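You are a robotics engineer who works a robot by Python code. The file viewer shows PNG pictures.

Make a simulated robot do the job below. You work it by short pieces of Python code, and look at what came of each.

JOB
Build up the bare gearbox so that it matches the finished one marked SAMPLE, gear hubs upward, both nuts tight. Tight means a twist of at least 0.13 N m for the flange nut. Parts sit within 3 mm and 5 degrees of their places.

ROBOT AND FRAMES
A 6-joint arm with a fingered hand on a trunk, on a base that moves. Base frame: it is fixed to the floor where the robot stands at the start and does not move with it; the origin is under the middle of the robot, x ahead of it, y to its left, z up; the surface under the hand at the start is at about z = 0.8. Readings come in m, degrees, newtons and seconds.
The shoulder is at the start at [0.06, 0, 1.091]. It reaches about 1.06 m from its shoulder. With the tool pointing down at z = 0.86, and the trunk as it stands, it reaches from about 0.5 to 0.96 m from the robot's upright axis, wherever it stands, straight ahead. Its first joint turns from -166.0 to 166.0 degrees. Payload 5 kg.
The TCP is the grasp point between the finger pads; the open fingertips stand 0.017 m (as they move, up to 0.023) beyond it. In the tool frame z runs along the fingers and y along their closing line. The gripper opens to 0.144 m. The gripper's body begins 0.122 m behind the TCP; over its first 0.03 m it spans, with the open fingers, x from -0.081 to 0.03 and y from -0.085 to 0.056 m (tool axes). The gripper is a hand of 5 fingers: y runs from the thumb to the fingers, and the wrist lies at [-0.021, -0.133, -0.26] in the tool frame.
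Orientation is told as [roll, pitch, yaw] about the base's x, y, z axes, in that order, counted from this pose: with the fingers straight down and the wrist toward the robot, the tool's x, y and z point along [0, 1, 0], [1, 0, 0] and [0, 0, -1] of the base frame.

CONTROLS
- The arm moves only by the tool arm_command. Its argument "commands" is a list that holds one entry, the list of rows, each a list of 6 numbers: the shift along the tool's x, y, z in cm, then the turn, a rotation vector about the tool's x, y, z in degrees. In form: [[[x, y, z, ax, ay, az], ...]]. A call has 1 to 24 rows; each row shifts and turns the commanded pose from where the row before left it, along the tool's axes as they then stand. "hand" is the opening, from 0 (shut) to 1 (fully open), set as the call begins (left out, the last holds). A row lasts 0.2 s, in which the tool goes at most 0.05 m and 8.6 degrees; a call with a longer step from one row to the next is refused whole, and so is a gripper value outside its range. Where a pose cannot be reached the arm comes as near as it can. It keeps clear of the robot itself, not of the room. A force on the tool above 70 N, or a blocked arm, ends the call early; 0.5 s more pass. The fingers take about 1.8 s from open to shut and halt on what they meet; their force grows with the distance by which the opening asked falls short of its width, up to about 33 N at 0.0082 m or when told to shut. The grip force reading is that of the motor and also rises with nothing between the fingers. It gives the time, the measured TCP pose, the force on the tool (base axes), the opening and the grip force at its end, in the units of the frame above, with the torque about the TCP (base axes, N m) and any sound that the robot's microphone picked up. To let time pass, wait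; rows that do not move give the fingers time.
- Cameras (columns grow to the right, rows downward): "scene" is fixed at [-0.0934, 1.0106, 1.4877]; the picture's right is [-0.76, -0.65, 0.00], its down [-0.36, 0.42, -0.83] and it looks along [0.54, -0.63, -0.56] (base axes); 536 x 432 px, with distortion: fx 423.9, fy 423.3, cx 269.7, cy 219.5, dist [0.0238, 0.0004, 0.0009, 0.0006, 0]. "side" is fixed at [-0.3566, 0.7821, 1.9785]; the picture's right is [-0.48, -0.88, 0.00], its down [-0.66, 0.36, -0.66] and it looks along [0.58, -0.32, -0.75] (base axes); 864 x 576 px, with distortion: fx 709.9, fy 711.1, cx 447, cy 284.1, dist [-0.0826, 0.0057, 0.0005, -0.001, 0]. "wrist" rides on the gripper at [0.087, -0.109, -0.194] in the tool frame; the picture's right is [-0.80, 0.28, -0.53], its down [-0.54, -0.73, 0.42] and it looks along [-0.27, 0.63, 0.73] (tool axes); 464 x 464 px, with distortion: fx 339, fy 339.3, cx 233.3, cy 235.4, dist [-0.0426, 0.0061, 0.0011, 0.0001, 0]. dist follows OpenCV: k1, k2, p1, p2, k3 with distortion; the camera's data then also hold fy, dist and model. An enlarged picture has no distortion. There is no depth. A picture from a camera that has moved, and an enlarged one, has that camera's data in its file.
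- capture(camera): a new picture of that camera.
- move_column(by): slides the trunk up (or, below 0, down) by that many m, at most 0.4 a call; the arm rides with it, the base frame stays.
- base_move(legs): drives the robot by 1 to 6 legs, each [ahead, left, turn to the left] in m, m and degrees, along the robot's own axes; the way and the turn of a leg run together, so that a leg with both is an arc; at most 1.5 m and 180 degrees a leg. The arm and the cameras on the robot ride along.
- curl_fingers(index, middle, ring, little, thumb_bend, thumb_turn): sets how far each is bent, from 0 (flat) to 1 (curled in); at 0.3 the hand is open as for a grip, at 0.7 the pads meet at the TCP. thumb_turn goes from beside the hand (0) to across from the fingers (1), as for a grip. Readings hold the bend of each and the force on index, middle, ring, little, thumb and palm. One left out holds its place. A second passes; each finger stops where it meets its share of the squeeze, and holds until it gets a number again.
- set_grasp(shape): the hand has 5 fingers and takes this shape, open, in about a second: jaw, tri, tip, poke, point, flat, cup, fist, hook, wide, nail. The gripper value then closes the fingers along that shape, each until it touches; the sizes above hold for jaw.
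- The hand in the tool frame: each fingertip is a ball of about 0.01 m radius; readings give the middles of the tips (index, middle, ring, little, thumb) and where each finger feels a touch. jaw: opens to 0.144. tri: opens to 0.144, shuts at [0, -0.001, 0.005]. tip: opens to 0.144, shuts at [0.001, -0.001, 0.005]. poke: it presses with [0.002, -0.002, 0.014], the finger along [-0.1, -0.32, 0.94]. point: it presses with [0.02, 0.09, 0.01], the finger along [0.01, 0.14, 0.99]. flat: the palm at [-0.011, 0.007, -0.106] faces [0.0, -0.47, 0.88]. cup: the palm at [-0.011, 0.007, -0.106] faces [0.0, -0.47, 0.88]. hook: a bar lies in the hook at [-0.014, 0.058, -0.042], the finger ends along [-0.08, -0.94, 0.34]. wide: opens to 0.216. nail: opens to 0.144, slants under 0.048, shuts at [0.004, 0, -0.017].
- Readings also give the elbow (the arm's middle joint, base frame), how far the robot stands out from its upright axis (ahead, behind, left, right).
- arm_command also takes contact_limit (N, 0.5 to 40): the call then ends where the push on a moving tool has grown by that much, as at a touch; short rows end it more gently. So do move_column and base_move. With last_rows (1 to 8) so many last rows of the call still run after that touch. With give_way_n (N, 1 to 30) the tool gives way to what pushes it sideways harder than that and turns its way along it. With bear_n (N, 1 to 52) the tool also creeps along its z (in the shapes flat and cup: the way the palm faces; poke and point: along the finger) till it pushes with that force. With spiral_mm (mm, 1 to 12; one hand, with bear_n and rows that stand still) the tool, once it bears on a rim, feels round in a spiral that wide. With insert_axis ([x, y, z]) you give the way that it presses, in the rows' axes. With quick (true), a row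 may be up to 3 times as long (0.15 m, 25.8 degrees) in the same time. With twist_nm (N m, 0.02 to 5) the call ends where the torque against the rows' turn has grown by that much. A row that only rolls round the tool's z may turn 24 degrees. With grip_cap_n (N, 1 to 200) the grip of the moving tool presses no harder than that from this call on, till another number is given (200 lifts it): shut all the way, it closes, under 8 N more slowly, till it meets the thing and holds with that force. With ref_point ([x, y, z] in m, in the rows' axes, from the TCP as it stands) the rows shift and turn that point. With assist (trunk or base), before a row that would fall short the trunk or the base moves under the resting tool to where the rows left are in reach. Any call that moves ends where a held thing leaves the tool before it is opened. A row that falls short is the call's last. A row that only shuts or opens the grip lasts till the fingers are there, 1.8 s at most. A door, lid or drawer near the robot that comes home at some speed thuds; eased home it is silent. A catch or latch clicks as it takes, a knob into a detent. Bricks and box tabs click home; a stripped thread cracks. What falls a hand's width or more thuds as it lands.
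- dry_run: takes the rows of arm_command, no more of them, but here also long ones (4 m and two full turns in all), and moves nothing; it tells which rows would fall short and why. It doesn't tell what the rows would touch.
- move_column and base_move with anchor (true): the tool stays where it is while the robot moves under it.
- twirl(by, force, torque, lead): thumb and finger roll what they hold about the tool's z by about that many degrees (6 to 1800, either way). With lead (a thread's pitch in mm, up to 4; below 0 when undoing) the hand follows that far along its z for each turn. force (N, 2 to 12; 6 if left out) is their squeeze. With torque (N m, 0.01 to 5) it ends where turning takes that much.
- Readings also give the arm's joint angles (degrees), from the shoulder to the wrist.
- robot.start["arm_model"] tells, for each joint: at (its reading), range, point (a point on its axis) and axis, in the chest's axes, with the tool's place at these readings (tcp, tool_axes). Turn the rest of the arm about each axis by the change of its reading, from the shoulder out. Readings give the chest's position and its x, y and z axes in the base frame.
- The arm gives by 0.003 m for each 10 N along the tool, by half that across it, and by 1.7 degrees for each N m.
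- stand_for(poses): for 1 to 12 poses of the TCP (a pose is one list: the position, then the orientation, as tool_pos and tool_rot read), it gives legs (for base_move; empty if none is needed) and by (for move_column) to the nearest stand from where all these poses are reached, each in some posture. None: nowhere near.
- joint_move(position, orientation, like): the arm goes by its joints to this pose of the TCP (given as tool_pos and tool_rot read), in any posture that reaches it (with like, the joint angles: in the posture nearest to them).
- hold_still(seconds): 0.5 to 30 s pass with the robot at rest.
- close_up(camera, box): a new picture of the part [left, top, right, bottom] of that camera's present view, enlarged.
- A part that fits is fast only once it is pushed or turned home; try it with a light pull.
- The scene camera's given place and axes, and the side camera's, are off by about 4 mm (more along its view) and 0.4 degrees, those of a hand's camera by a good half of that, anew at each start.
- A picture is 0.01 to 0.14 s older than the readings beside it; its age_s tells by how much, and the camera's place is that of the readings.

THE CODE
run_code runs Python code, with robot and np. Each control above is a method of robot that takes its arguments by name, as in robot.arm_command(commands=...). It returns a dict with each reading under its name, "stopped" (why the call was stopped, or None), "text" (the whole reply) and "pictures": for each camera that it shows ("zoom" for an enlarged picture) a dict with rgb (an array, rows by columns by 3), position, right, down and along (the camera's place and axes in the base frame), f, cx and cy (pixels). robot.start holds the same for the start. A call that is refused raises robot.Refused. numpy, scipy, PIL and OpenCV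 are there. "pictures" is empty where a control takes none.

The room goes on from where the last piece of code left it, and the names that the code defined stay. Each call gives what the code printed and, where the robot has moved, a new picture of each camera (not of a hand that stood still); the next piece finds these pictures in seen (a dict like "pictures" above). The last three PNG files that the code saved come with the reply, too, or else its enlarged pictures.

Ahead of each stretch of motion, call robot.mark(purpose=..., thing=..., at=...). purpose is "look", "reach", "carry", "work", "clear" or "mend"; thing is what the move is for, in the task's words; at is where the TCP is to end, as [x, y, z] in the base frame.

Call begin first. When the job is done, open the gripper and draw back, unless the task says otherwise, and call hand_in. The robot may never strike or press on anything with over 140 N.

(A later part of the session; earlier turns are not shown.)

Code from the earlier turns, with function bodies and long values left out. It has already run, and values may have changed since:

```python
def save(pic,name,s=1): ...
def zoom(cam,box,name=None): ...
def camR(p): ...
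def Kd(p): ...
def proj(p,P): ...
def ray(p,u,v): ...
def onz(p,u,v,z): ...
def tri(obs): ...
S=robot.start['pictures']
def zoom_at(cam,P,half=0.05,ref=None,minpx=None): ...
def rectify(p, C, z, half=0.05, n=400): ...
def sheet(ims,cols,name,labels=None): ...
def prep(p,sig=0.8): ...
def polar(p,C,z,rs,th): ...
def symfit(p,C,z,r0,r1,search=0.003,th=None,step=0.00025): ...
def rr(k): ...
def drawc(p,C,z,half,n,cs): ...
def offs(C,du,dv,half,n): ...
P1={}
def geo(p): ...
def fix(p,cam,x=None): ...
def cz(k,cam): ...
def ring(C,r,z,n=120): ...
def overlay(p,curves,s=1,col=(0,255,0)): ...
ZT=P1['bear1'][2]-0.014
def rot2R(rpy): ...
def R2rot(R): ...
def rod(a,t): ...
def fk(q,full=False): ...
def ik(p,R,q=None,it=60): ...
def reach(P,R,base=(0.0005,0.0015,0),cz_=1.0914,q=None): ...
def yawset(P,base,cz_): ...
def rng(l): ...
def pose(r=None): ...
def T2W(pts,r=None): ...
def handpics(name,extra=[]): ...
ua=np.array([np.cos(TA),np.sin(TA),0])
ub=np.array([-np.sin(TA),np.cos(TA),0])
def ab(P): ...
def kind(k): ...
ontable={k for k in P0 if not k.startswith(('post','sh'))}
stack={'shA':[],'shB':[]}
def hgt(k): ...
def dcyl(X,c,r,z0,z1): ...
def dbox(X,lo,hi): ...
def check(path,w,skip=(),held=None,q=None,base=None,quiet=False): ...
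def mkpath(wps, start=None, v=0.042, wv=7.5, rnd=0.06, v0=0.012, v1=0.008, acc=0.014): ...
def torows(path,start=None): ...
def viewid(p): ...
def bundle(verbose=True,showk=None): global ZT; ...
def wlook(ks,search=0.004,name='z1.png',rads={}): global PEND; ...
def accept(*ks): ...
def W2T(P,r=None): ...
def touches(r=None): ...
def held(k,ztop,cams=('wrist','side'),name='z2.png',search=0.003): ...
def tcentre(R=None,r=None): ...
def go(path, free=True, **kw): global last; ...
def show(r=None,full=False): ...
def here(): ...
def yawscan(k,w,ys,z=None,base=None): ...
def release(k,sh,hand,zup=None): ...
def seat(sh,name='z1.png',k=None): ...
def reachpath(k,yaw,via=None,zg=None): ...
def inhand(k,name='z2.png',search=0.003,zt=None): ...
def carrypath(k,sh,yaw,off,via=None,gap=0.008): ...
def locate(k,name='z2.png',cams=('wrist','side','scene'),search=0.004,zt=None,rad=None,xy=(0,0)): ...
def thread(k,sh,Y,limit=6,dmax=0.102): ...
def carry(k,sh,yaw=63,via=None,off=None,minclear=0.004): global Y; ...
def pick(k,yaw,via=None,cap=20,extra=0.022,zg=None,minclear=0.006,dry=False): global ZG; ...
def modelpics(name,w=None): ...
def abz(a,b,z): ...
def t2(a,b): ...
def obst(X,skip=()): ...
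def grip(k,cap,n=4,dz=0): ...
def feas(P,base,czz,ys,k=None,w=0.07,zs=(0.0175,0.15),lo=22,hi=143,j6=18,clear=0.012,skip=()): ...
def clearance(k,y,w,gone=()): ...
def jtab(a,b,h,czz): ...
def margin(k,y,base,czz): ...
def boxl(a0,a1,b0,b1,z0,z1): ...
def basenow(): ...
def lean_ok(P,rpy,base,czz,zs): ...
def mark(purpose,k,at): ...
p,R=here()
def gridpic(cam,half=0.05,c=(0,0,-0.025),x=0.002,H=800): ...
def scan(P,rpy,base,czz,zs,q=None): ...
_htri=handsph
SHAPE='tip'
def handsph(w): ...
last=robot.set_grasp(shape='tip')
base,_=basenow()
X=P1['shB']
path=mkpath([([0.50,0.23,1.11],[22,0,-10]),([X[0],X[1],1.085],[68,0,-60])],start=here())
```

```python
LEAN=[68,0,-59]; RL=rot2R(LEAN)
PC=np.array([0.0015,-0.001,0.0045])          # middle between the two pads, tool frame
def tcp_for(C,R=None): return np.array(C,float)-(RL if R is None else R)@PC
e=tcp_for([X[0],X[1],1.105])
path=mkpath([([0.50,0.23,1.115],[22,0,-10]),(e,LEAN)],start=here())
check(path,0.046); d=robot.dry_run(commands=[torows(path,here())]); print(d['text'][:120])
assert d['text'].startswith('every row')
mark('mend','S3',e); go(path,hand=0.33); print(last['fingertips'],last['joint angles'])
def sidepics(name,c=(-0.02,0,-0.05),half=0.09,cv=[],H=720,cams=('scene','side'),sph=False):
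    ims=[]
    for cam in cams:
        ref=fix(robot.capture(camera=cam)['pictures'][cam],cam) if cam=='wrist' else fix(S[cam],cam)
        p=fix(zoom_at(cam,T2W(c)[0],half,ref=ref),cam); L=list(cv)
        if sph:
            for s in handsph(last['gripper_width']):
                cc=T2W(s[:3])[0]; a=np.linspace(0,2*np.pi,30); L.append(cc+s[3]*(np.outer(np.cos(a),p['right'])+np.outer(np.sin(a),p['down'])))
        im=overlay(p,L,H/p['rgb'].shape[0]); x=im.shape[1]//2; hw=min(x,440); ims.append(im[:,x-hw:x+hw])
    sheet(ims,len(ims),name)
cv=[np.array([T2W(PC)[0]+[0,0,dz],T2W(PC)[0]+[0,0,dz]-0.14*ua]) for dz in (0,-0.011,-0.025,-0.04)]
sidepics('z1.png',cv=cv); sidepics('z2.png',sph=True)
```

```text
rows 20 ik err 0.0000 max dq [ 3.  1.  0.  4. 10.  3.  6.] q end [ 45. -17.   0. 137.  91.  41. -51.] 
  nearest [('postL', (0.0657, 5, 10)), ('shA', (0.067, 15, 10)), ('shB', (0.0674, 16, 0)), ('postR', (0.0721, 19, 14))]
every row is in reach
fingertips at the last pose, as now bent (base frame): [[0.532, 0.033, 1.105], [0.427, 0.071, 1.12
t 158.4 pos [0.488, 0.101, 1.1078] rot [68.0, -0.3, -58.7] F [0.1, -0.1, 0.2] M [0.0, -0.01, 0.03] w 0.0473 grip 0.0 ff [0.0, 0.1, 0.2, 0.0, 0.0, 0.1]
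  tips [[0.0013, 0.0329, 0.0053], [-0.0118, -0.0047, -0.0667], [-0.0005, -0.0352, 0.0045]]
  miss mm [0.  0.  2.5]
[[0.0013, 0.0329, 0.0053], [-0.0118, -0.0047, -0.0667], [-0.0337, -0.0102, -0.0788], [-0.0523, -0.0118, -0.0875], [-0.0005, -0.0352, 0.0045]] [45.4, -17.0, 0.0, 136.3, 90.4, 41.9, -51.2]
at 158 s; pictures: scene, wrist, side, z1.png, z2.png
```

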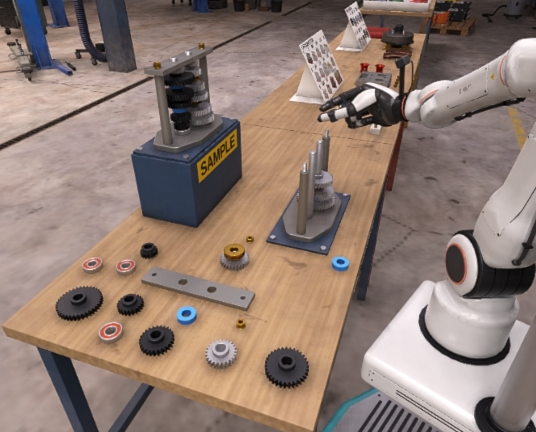

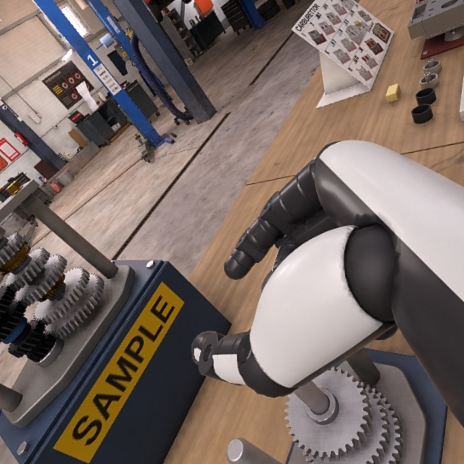

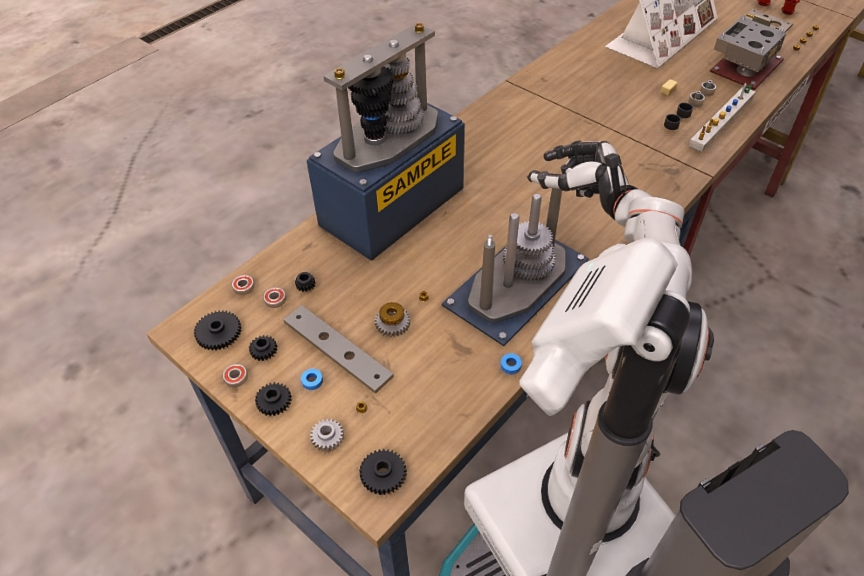

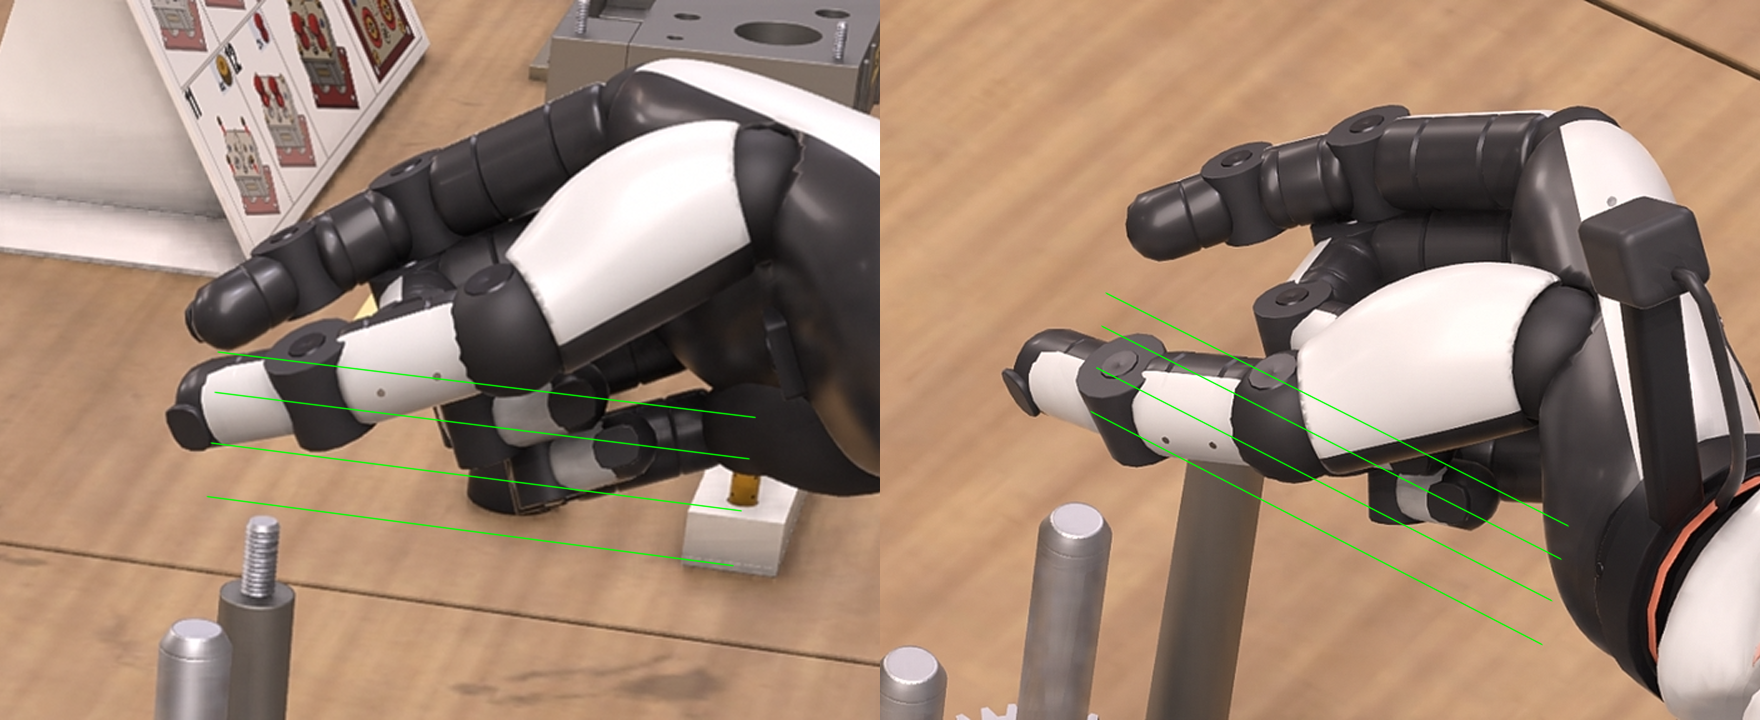

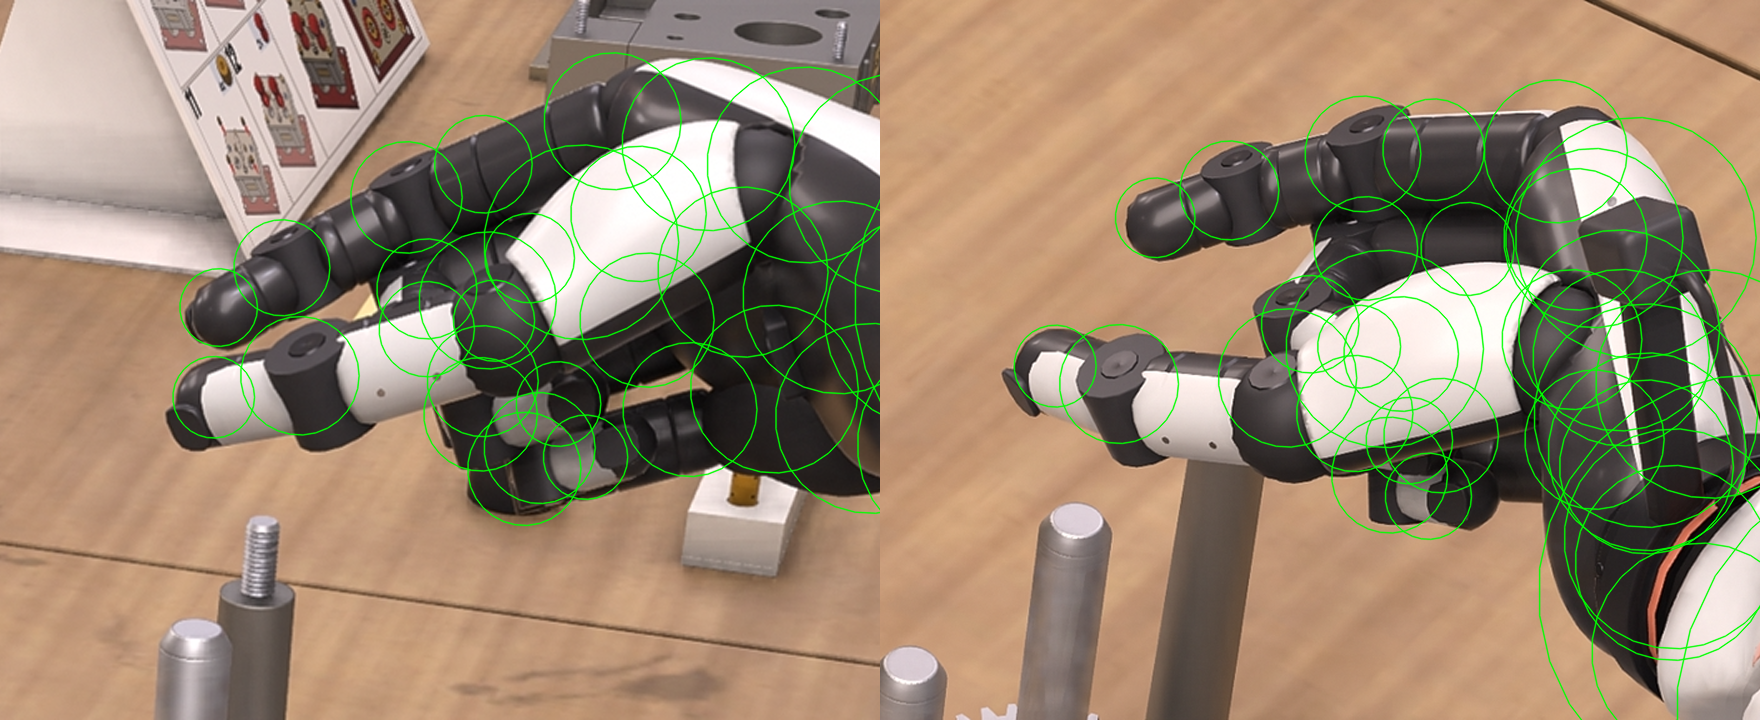

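```python
_ob2=obst
def obst(X,skip=()):
    D=_ob2(X,skip); g=ab((P1['shA']+P1['shB'])/2)
    da=np.abs(X@ua-g[0]); db=np.abs(X@ub-g[1]); n=np.array([0.069,0.039]); n/=np.linalg.norm(n)
    dr=np.maximum(np.maximum(da-0.0708,db-0.136),(da-0.0708)*n[0]+(db-0.067)*n[1]); dz=X[:,2]-(ZT+0.026)
    d=np.where((dr>0)&(dz>0),np.hypot(dr,dz),np.maximum(dr,dz))
    D['gbase']=np.minimum(d,dbox(X,[g[0]-0.086,g[1]-0.162,0],[g[0]+0.086,g[1]+0.162,ZT+0.008]))
    for k in ('boltNL','boltNR','boltFL'): D[k]=dcyl(X,P1[k],0.0085,0,P1[k][2])
    if SHAPE=='tip': D['table']=dbox(X,[0.3263,-1.5,0.76],[1.01,0.5813,ZT])
    return {k:v for k,v in D.items() if k not in skip}
def hcheck(path,w,skip=(),n=5):
    H=handsph(w); best={}
    for i,(p,R) in enumerate(path):
        Xs=H[:,:3]@R.T+p
        for k,d in obst(Xs,skip).items():
            d=d-H[:,3]; j=d.argmin()
            if k not in best or d[j]<best[k][0]: best[k]=(round(float(d[j]),4),i,int(j))
    print(sorted(best.items(),key=lambda t:t[1][0])[:n])
zf=ZT+0.026+sum(hgt(s) for s in stack['shB'][:-1])+0.014; print('face',zf)
hcheck([(tcp_for([X[0],X[1],z]),RL) for z in np.linspace(1.1,zf+0.0105,12)],0.047)
mark('mend','S3',tcp_for([X[0],X[1],0.945])); last=robot.move_column(by=-0.16); show(); CMD=list(pose()); CV=[1.0]
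PC=np.array([0.0005,-0.001,0.0048])
print('pad middle off shaft mm',((T2W(PC)[0]-X)*1000).round(1),last['chest position'])
sidepics('z1.png',c=(0,0,-0.01),half=0.05,cams=('scene','wrist'))
```

```text
face 0.9180998128225202
[('on_S3', (-0.0003, 11, 10)), ('postR', (0.0073, 11, 1)), ('shB', (0.012, 5, 10)), ('on_brass2', (0.0146, 11, 10)), ('shA', (0.0223, 11, 11))]
t 160.9 pos [0.4878, 0.101, 0.9475] rot [68.0, -0.3, -58.9] F [0.3, -0.6, -0.7] M [0.01, 0.01, 0.0] w 0.0473 grip 0.1 ff [0.0, 0.0, 0.0, 0.0, 0.0, 0.0]
pad middle off shaft mm [ -0.3  -0.  -82.9] [-0.0748, 0.3075, 0.841]
at 161 s; pictures: scene, wrist, side, z1.png
```

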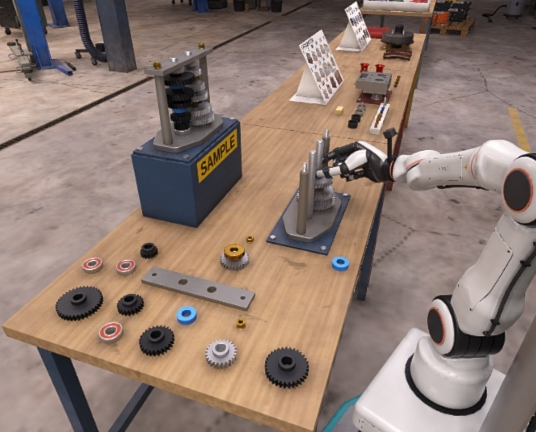

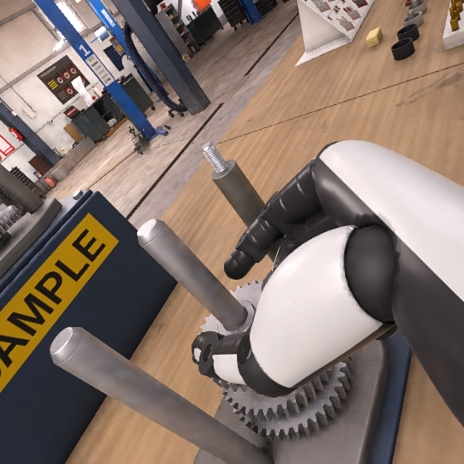

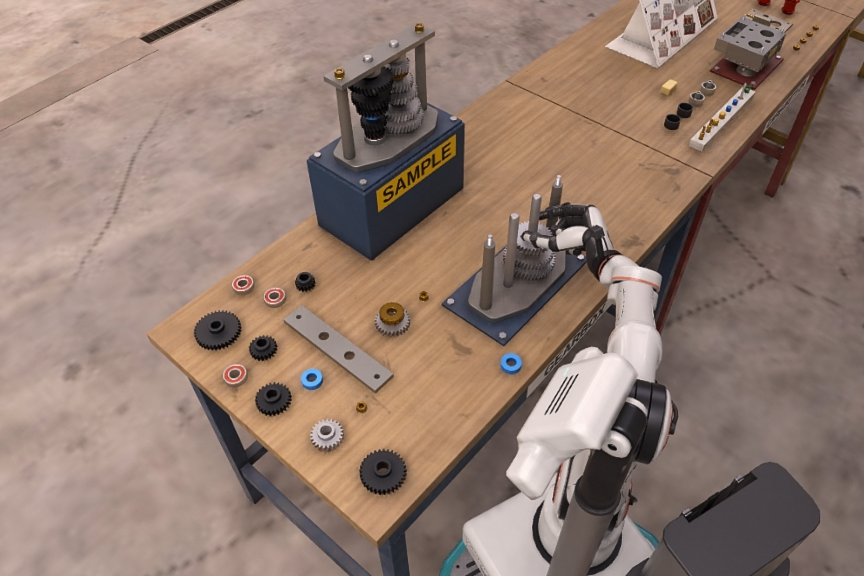

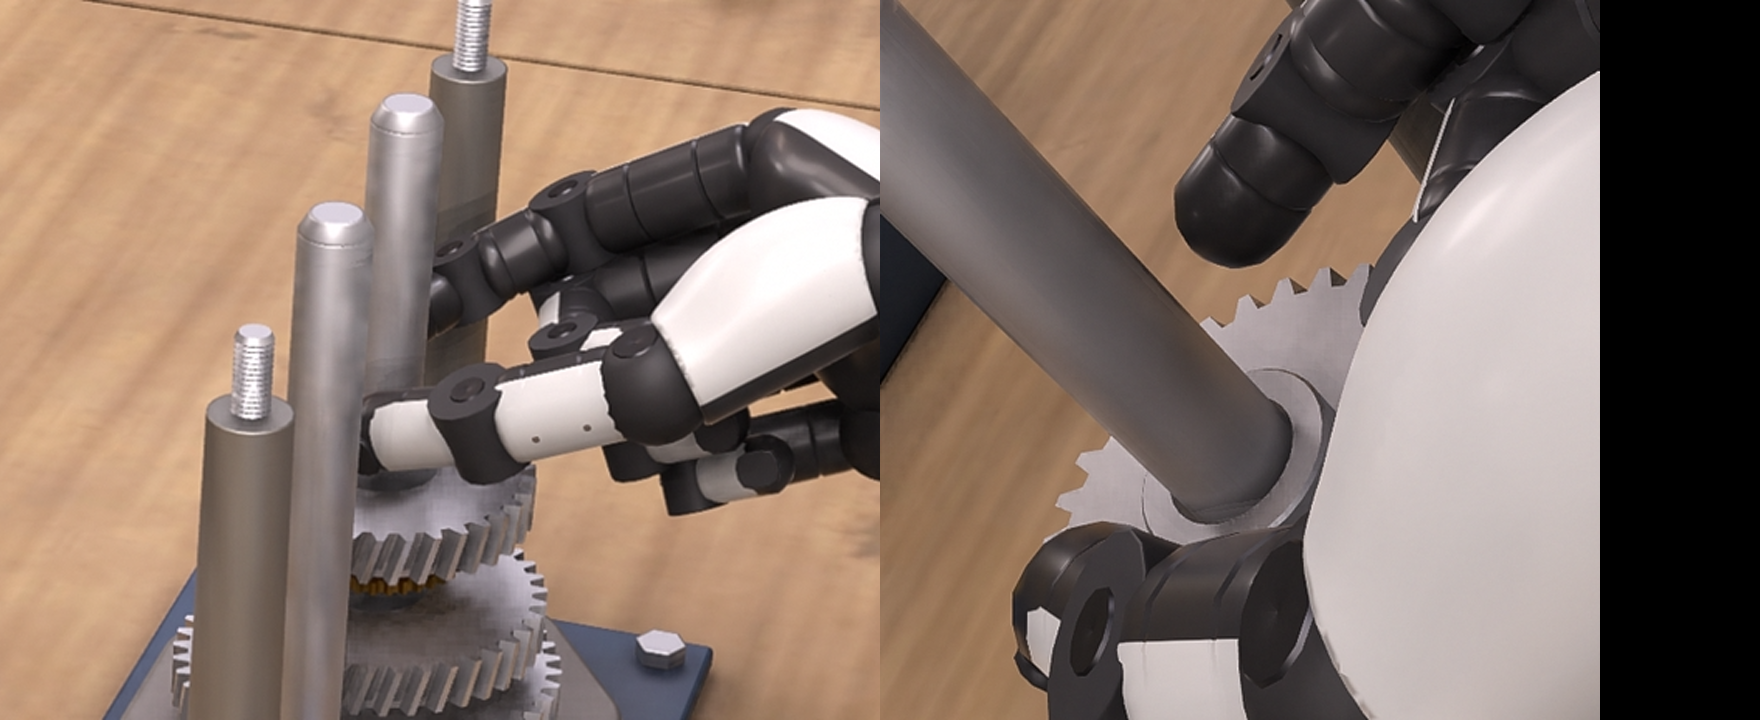

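```python
def touchdown(zc,R=None,limit=3,C=None,over=0.004):
    R=RL if R is None else R; C=P1['shB'] if C is None else C
    z0=(here()[0]+here()[1]@PC)[2]
    zs=([zc+0.005] if z0>zc+0.007 else [])+list(np.arange(zc+0.003,zc-over,-0.0012))
    path=[(tcp_for([C[0],C[1],z],R),R) for z in zs]
    go(path,contact_limit=limit); show(full=True)
    print('pad middle z over face mm',round((T2W(PC)[0][2]-(zc-0.0105))*1000,1),'touch world',[None if t is None else T2W(t)[0].round(4).tolist() for t in (last.get('touch') or [])])
mark('mend','S3',tcp_for([X[0],X[1],zf+0.0105])); touchdown(zf+0.0105)
```

```text
t 163.1 pos [0.4878, 0.0993, 0.9304] rot [68.0, 0.1, -58.9] F [-0.3, 0.4, 3.0] M [-0.01, -0.03, 0.01] w 0.0478 grip 0.1 ff [1.3, 0.0, 0.0, 0.0, 1.4, 0.0]
  >> touch: [[-0.007, 0.0354, 0.0159], -, -, -, [-0.0066, -0.0376, 0.0165]]
  >> stopped in row 7: the force on the tool changed by as much as was asked; the commanded pose now lies on the row's line, as far along as the tool got
  miss mm [-0.3 -1.7  3.5]
t 163.1 pos [0.4878, 0.0993, 0.9304] rot [68.0, 0.1, -58.9] F [-0.3, 0.4, 3.0] M [-0.01, -0.03, 0.01] w 0.0478 grip 0.1 ff [1.3, 0.0, 0.0, 0.0, 1.4, 0.0]
  tips [[0.0008, 0.0333, 0.0058], [-0.0118, -0.0047, -0.0667], [0.0012, -0.0345, 0.0034]]
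  >> touch: [[-0.007, 0.0354, 0.0159], -, -, -, [-0.0066, -0.0376, 0.0165]]
  >> stopped in row 7: the force on the tool changed by as much as was asked; the commanded pose now lies on the row's line, as far along as the tool got
pad middle z over face mm 11.0 touch world [[0.5165, 0.0753, 0.9179], None, None, None, [0.4793, 0.1381, 0.9182]]
at 163 s; pictures: scene, wrist, side
```

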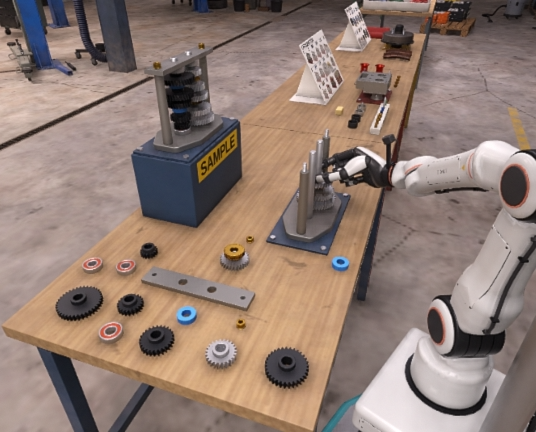

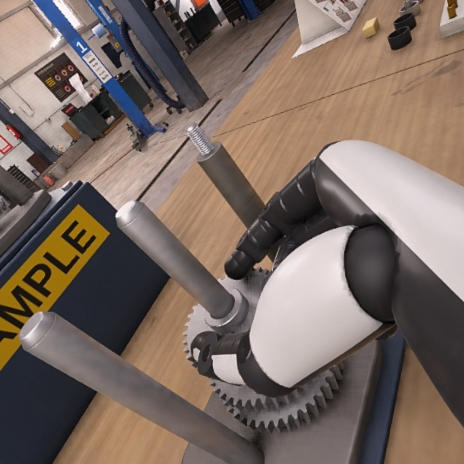

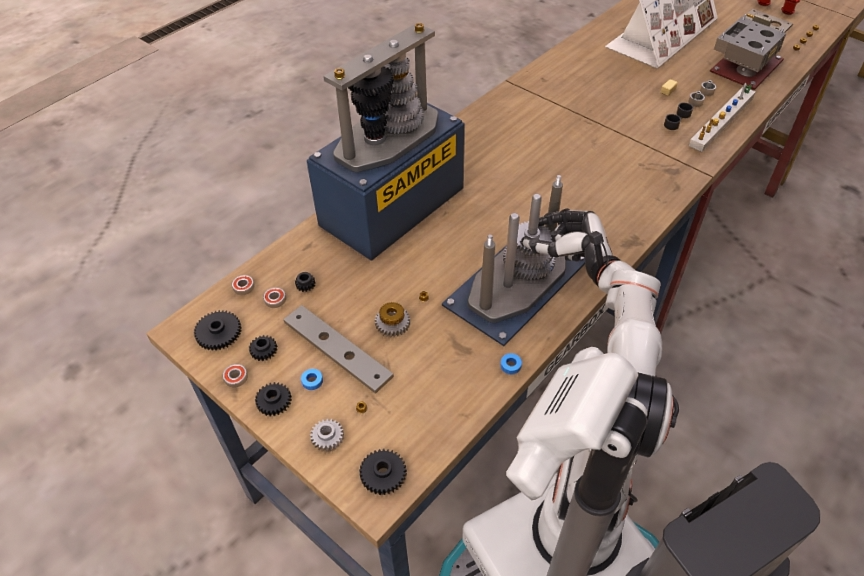

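```python
def tw(): return [None if t is None else (np.round(T2W(t)[0],4)).tolist() for t in (last.get('touch') or [])]
def pinch(hand=0.08,cap=33,n=4):
    p,R=here(); go([(p,R)]*n,free=False,hand=hand,grip_cap_n=cap); print('  touch world',tw())
pinch()
p,R=here(); path=[(p+[0,0,z],R) for z in (0.002,0.005,0.008,0.009,0.009,0.009)]
mark('mend','S3',path[-1][0]); go(path,free=False); show(full=True); print(tw())
sidepics('z1.png',c=(-0.005,0,0.005),half=0.045,cams=('scene','wrist'))
```

```text
t 164.4 pos [0.4873, 0.0998, 0.9306] rot [67.9, 0.2, -58.9] F [-2.4, -0.6, 1.8] M [0.05, -0.04, 0.07] w 0.0277 grip 32.1 ff [21.8, 0.0, 0.1, 0.0, 22.8, 0.1]
  tips [[-0.0001, 0.0221, 0.0045], [-0.0118, -0.0064, -0.0766], [0.0015, -0.0248, 0.0039]]
  >> mean force: [-1.01, 0.42, 2.19]
  >> touch: [[-0.0005, 0.0166, 0.0052], -, -, -, [-0.0001, -0.0164, 0.0068]]
  miss mm [-0.5  0.5  0.2]
  touch world [[0.4998, 0.088, 0.9281], None, None, None, [0.4842, 0.1171, 0.928]]
t 165.9 pos [0.4868, 0.1009, 0.9362] rot [67.7, 0.2, -59.1] F [-4.5, -2.3, -5.0] M [-0.01, -0.04, -0.08] w 0.0212 grip 32.9 ff [26.1, 0.1, 0.0, 0.1, 24.4, 0.0]
  >> mean force: [-6.64, -0.67, -4.29]
  >> touch: [[0.0003, 0.0095, 0.0066], -, -, -, [0.0037, -0.0109, 0.0046]]
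  miss mm [-1.   1.6 -3.2]
t 165.9 pos [0.4868, 0.1009, 0.9362] rot [67.7, 0.2, -59.1] F [-4.5, -2.3, -5.0] M [-0.01, -0.04, -0.08] w 0.0212 grip 32.9 ff [26.1, 0.1, 0.0, 0.1, 24.4, 0.0]
  tips [[0.0026, 0.0142, 0.0033], [-0.0123, -0.0045, -0.0829], [0.0031, -0.0175, 0.0023]]
  >> mean force: [-6.64, -0.67, -4.29]
  >> touch: [[0.0003, 0.0095, 0.0066], -, -, -, [0.0037, -0.0109, 0.0046]]
[[0.497, 0.0959, 0.9339], None, None, None, [0.4861, 0.1132, 0.9379]]
at 166 s; pictures: scene, wrist, side, z1.png
```

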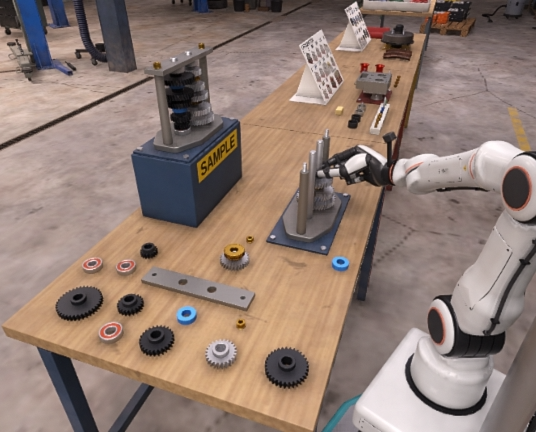

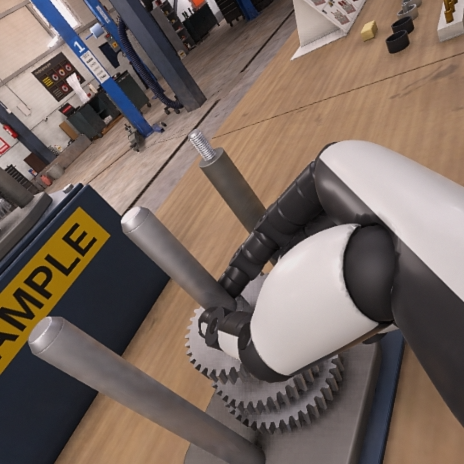

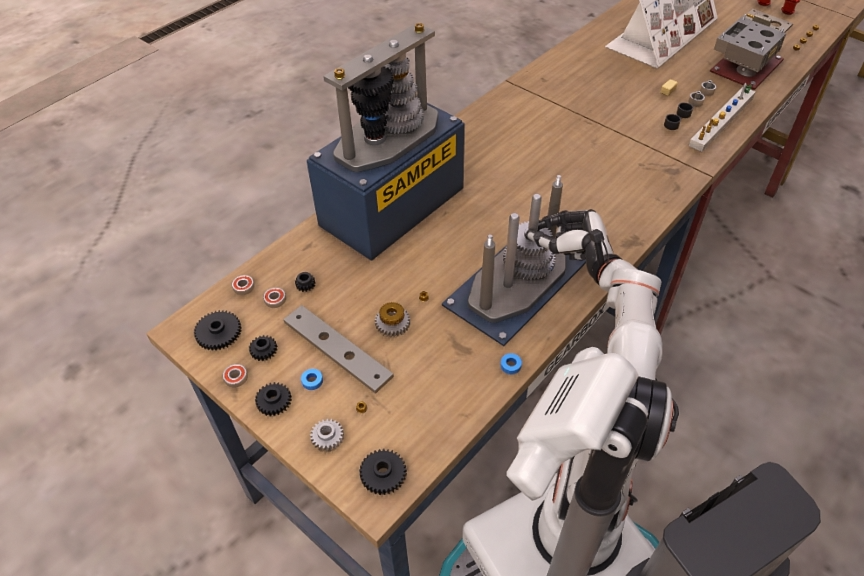

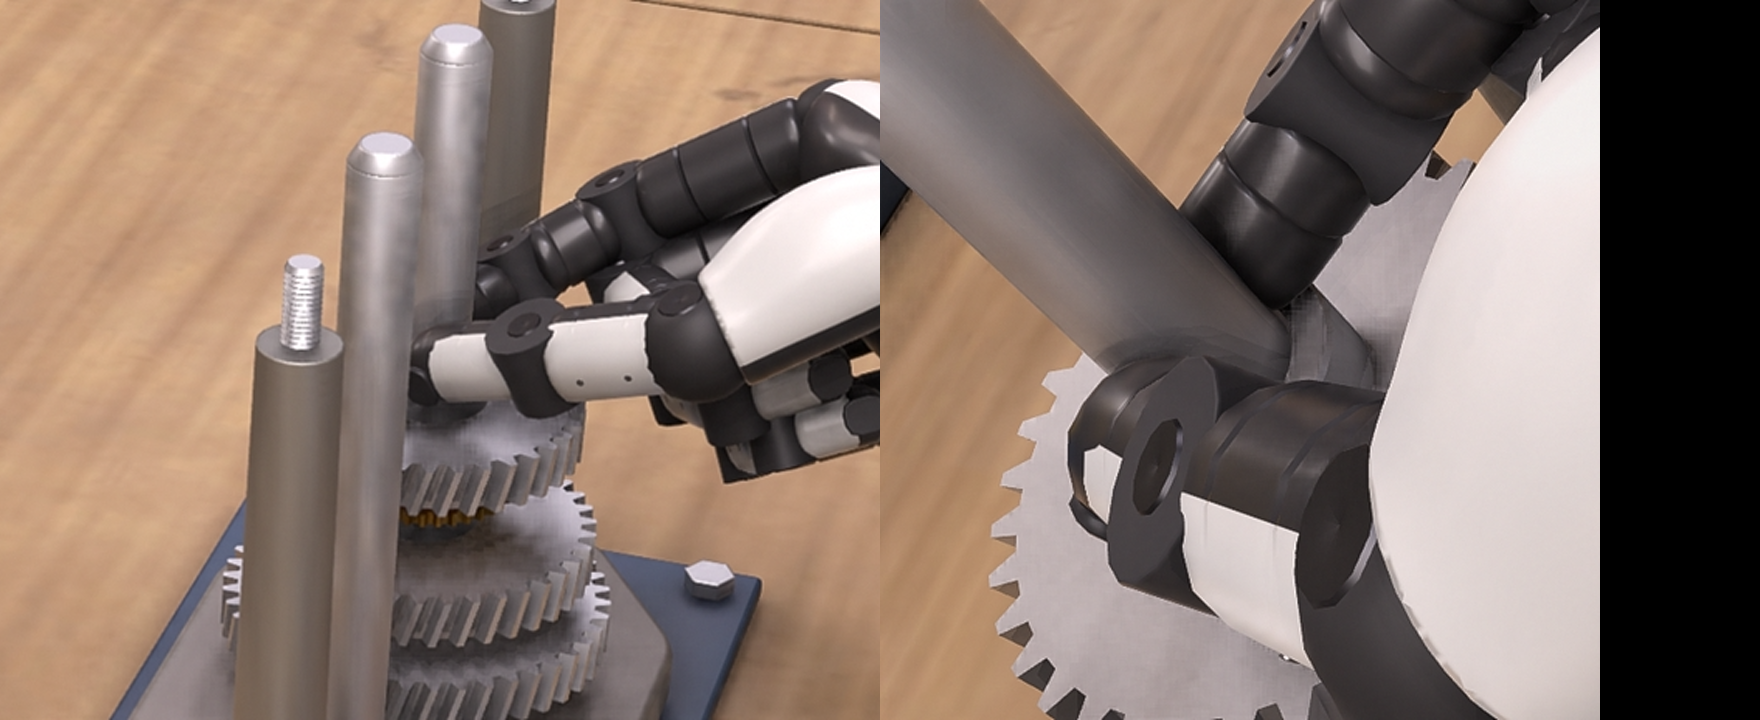

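```python
p,R=here(); t0=np.array(tw()[0]); t4=np.array(tw()[4])
path=[(p+[0,0,z],R) for z in (0.002,0.004,0.006,0.008,0.01,0.01,0.01)]
mark('mend','S3',path[-1][0]); go(path,free=False,contact_limit=25); show(full=True); print(tw(),'slid mm',(np.array(tw()[0])-t0)[2]*1000,(np.array(tw()[4])-t4)[2]*1000)
```

```text
t 167.8 pos [0.4847, 0.0987, 0.9409] rot [67.2, 0.6, -59.2] F [-9.9, -4.0, -15.2] M [0.09, 0.05, -0.16] w 0.0174 grip 27.2 ff [26.2, 0.1, 0.1, 0.0, 23.2, 0.1]
  >> mean force: [-7.72, -1.8, -14.18]
  >> touch: [[0.0039, 0.0085, 0.0057], -, -, -, [-0.0004, -0.0107, 0.0045]]
  miss mm [-3.1 -0.6 -8.5]
t 167.8 pos [0.4847, 0.0987, 0.9409] rot [67.2, 0.6, -59.2] F [-9.9, -4.0, -15.2] M [0.09, 0.05, -0.16] w 0.0174 grip 27.2 ff [26.2, 0.1, 0.1, 0.0, 23.2, 0.1]
  tips [[0.0032, 0.0142, 0.004], [-0.0123, -0.0045, -0.0829], [-0.0016, -0.0175, 0.0034]]
  >> mean force: [-7.72, -1.8, -14.18]
  >> touch: [[0.0039, 0.0085, 0.0057], -, -, -, [-0.0004, -0.0107, 0.0045]]
[[0.4949, 0.0949, 0.9422], None, None, None, [0.4826, 0.11, 0.9389]] slid mm 8.300000000000086 1.0000000000000009
at 168 s; pictures: scene, wrist, side
```

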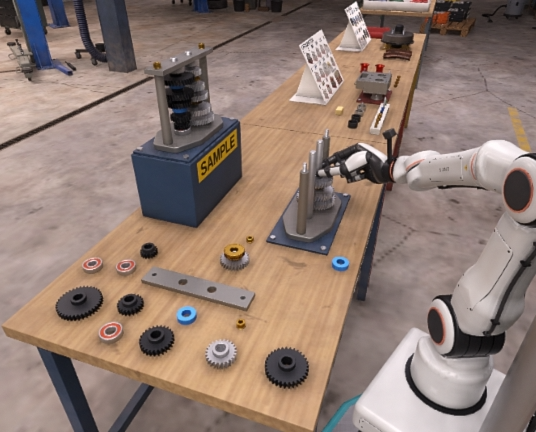

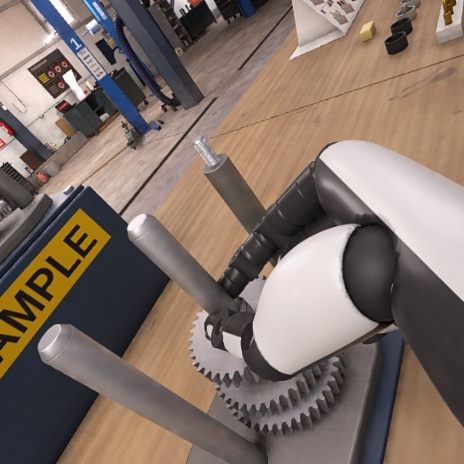

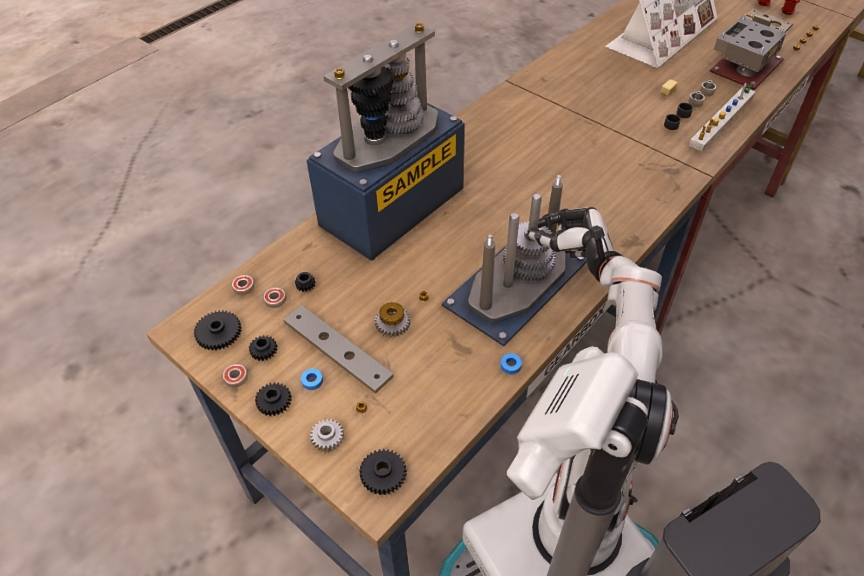

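```python
p,R=here()
# the stop reset my estimate to the measured pose, so step back by relative rows
dn=(R.T@np.array([0,0,-0.0115]))*100
mark('mend','S3',p)
last=robot.arm_command(commands=[[[*map(float,dn/2),0,0,0]]*2+[[0]*6]*2]); show(full=True)
M0=np.array(last['moment']); F0_=np.array(last['ft_force'])
last=robot.arm_command(commands=[[[0,0,0,0,-1.5,0]]*4+[[0]*6]*2],ref_point=[0.001,0,0.005]); show(full=True)
p,R=pose(); r=R@np.array([0.001,0,0.005])
for M,F in ((M0,F0_),(np.array(last['moment']),np.array(last['ft_force']))): print('moment about the closing line',round((M-np.cross(r,F))@R[:,1],3))
CMD=list(pose()); CV=[1.0]
```

```text
t 169.1 pos [0.4864, 0.0986, 0.9407] rot [68.1, 0.2, -59.1] F [-7.1, -3.3, 6.6] M [0.01, -0.07, 0.01] w 0.0179 grip 27.2 ff [23.9, 0.0, 0.0, 0.1, 24.9, 0.1]
  tips [[0.0018, 0.0139, 0.0036], [-0.0123, -0.0045, -0.0829], [-0.002, -0.0181, 0.0034]]
  >> mean force: [-6.39, -3.1, 5.6]
  >> touch: [[0.0023, 0.0077, 0.0058], -, -, -, [-0.0016, -0.0106, 0.0061]]
t 170.5 pos [0.4865, 0.0984, 0.9411] rot [62.3, 0.2, -59.2] F [-7.6, -2.1, 5.8] M [0.1, -0.08, 0.0] w 0.0184 grip 26.3 ff [22.1, 0.0, 0.1, 0.1, 24.7, 0.0]
  tips [[0.0018, 0.0139, 0.0036], [-0.0123, -0.0045, -0.0829], [-0.002, -0.0181, 0.0034]]
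  >> mean force: [-7.14, -2.06, 7.05]
  >> touch: [[0.0033, 0.0078, 0.0057], -, -, -, [0.0006, -0.0106, 0.006]]
moment about the closing line 0.044
moment about the closing line 0.103
at 171 s; pictures: scene, wrist, side
```

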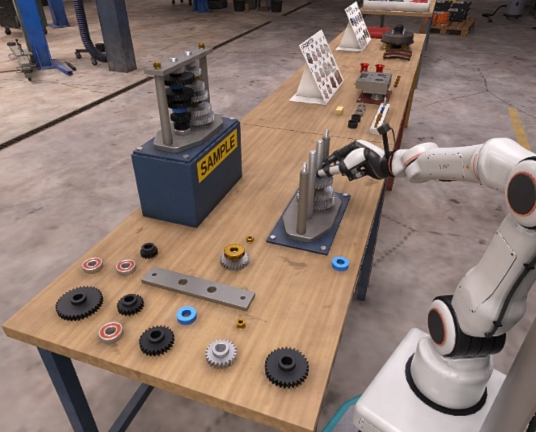

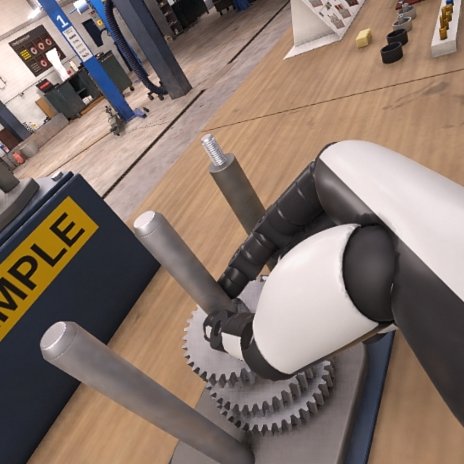

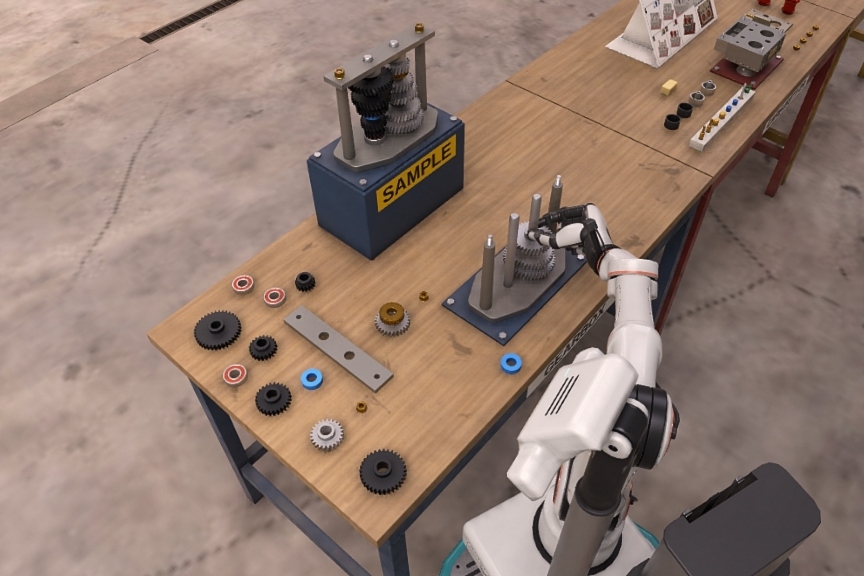

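```python
last=robot.arm_command(commands=[[[0]*6]*2],hand=0.36); show(full=True); CMD=list(pose()); CV=[1.0]
base,czz=basenow()
for th in (38,45):
    for cz_ in (czz,0.78): print(th,round(cz_,2),scan(P1['shB']-0.018*ua,[th,0,-69.4],base,cz_,(1.05,0.95,0.847),q=np.array(last['joint angles'],float)))
LEAN=[40,0,-69.4]; RL=rot2R(LEAN); X=P1['shB']
e=tcp_for(np.r_[(X-0.010*ua)[:2],0.955])
path=mkpath([(e,LEAN)],start=here(),wv=6); check(path,0.052); hcheck(path,0.052); hcheck(path[-1:],0.09)
```

```text
t 173.5 pos [0.4859, 0.0982, 0.9409] rot [62.3, 0.2, -59.2] F [-0.1, 0.2, 0.1] M [-0.01, 0.02, 0.04] w 0.0518 grip 0.0 ff [0.0, 0.0, 0.1, 0.0, 0.1, 0.0]
  tips [[0.0, 0.0359, 0.0061], [-0.0123, -0.0062, -0.0664], [0.0001, -0.0386, 0.0044]]
  >> mean force: [-0.95, -0.28, 0.16]
38 0.84 [28, -22, 109, -16, 49, 43] [28, -22, 124, -12, 32, 49] [28, -18, 135, -13, 14, 59]
38 0.78 [28, -20, 99, -18, 58, 40] [28, -23, 115, -14, 42, 46] [28, -21, 129, -12, 25, 52]
45 0.84 [31, -25, 115, -4, 40, 40] [31, -24, 128, 5, 24, 40] [31, -19, 139, 40, 7, 13]
45 0.78 [31, -23, 105, -8, 50, 39] [31, -25, 120, -1, 34, 41] [31, -23, 133, 11, 17, 37]
rows 7 ik err 0.0000 max dq [ 4.  2.  0.  3. 26.  5. 26.] q end [ 28. -22.   0. 123. -10.  31.  48.] 
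  nearest [('postR', (0.0045, 0, 1)), ('on_S3', (0.0112, 0, 10)), ('shB', (0.0136, 0, 10)), ('shA', (0.0137, 6, 11))]
[('postR', (0.0045, 0, 1)), ('on_S3', (0.0112, 0, 10)), ('shB', (0.0136, 0, 10)), ('shA', (0.0137, 6, 11)), ('on_brass2', (0.0273, 0, 10))]
[('postR', (-0.0005, 0, 1)), ('shA', (0.003, 0, 10)), ('on_S3', (0.0284, 0, 0)), ('shB', (0.0314, 0, 6)), ('on_brass2', (0.0489, 0, 10))]
at 174 s; pictures: scene, wrist, side
```

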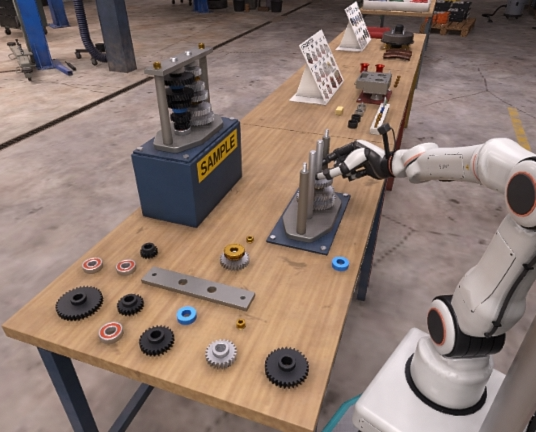

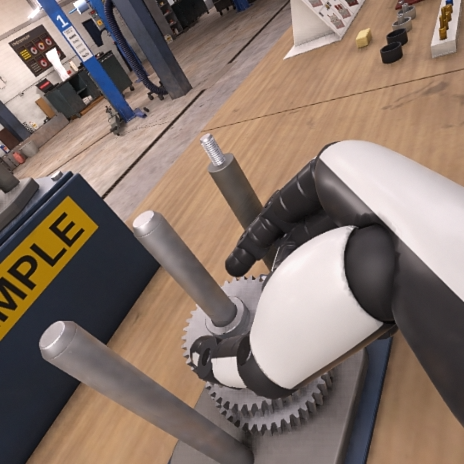

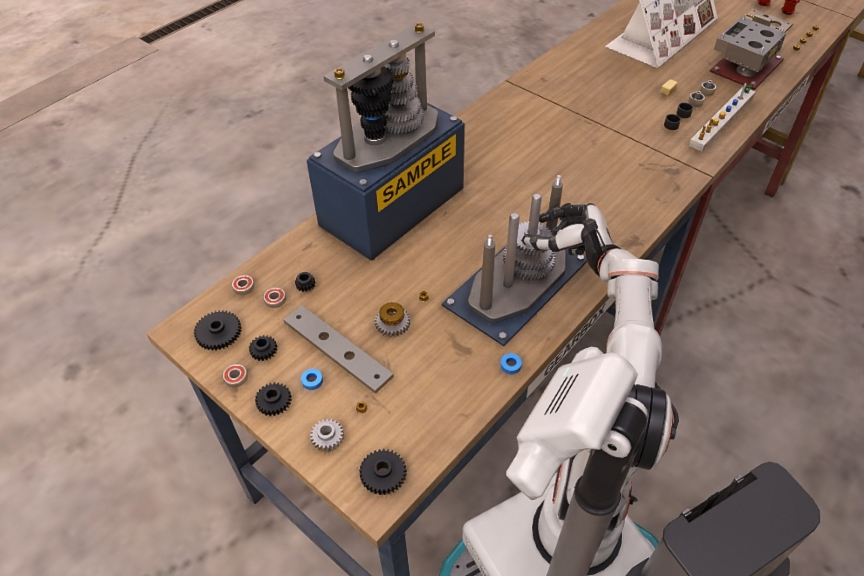

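```python
e=tcp_for(np.r_[(X-0.03*ua)[:2],0.955])
path=mkpath([(e,LEAN)],start=here(),wv=3.2,v=0.02,v0=0.008,v1=0.006); check(path,0.052)
mark('mend','S3',e); go(path)
p,R=here(); go([(p,R)],hand=0.625); print(last['fingertips'],last['bend'])
last=robot.curl_fingers(middle=0.84); show(full=True); print(last['fingertips'],last['bend'],last['shape'])
cv=[np.array([T2W(PC)[0]+[0,0,dz]+0.01*ua,T2W(PC)[0]+[0,0,dz]-0.05*ua]) for dz in (0,0.007)]
sidepics('z1.png',c=(-0.01,0,-0.02),half=0.07,cv=cv); sidepics('z2.png',c=(-0.01,0,-0.02),half=0.07,sph=True)
```

```text
rows 9 ik err 0.0000 max dq [ 2.  2.  0.  2. 14.  4. 13.] q end [ 31. -25.   0. 125.  -5.  32.  42.] 
  nearest [('postR', (0.0047, 0, 1)), ('on_S3', (0.0113, 0, 10)), ('shB', (0.0139, 0, 10)), ('shA', (0.0234, 0, 10))]
t 175.1 pos [0.4721, 0.0955, 0.9493] rot [48.2, 0.0, -65.6] F [-0.7, -0.8, -0.7] M [0.02, 0.01, 0.02] w 0.0518 grip 0.0 ff [0.0, 0.0, 0.0, 0.0, 0.0, 0.0]
  >> out of reach, approached as far as the arm can: row 7 (row 7: the arm would meet the robot's body; short by 0.004 m and 3.0 degrees)
  miss mm [11.5  3.9 -9.1]
t 176.0 pos [0.4722, 0.0958, 0.9494] rot [48.2, 0.0, -65.5] F [0.0, 0.1, -0.6] M [0.01, -0.01, -0.02] w 0.09 grip 0.0 ff [0.0, 0.0, 0.0, 0.0, 0.0, 0.0]
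  tips [[-0.0006, 0.0552, 0.006], [-0.0123, -0.0062, -0.0664], [-0.0007, -0.0561, 0.0053]]
  >> mean force: [-0.03, 0.01, 0.24]
  miss mm [0.1 0.3 0.1]
[[-0.0006, 0.0552, 0.006], [-0.0123, -0.0062, -0.0664], [-0.0367, -0.0107, -0.0792], [-0.0516, -0.0124, -0.088], [-0.0007, -0.0561, 0.0053]] [0.45, 0.93, 0.95, 0.96, 0.46, 1.0]
t 177.3 pos [0.4722, 0.0958, 0.9494] rot [48.2, 0.0, -65.5] F [0.3, -0.2, 0.4] M [-0.01, 0.01, 0.02] w 0.0964 grip 0.1 ff [0.1, 0.0, 0.1, 0.0, 0.1, 0.0]
  tips [[-0.0006, 0.0552, 0.006], [-0.0134, -0.0163, -0.053], [-0.0007, -0.0561, 0.0053]]
  >> mean force: [0.15, 0.0, 0.32]
[[-0.0006, 0.0552, 0.006], [-0.0134, -0.0163, -0.053], [-0.0367, -0.0107, -0.0792], [-0.0516, -0.0124, -0.088], [-0.0007, -0.0561, 0.0053]] [0.45, 0.89, 0.95, 0.96, 0.45, 0.99] fingers
at 177 s; pictures: scene, wrist, side, z1.png, z2.png
```

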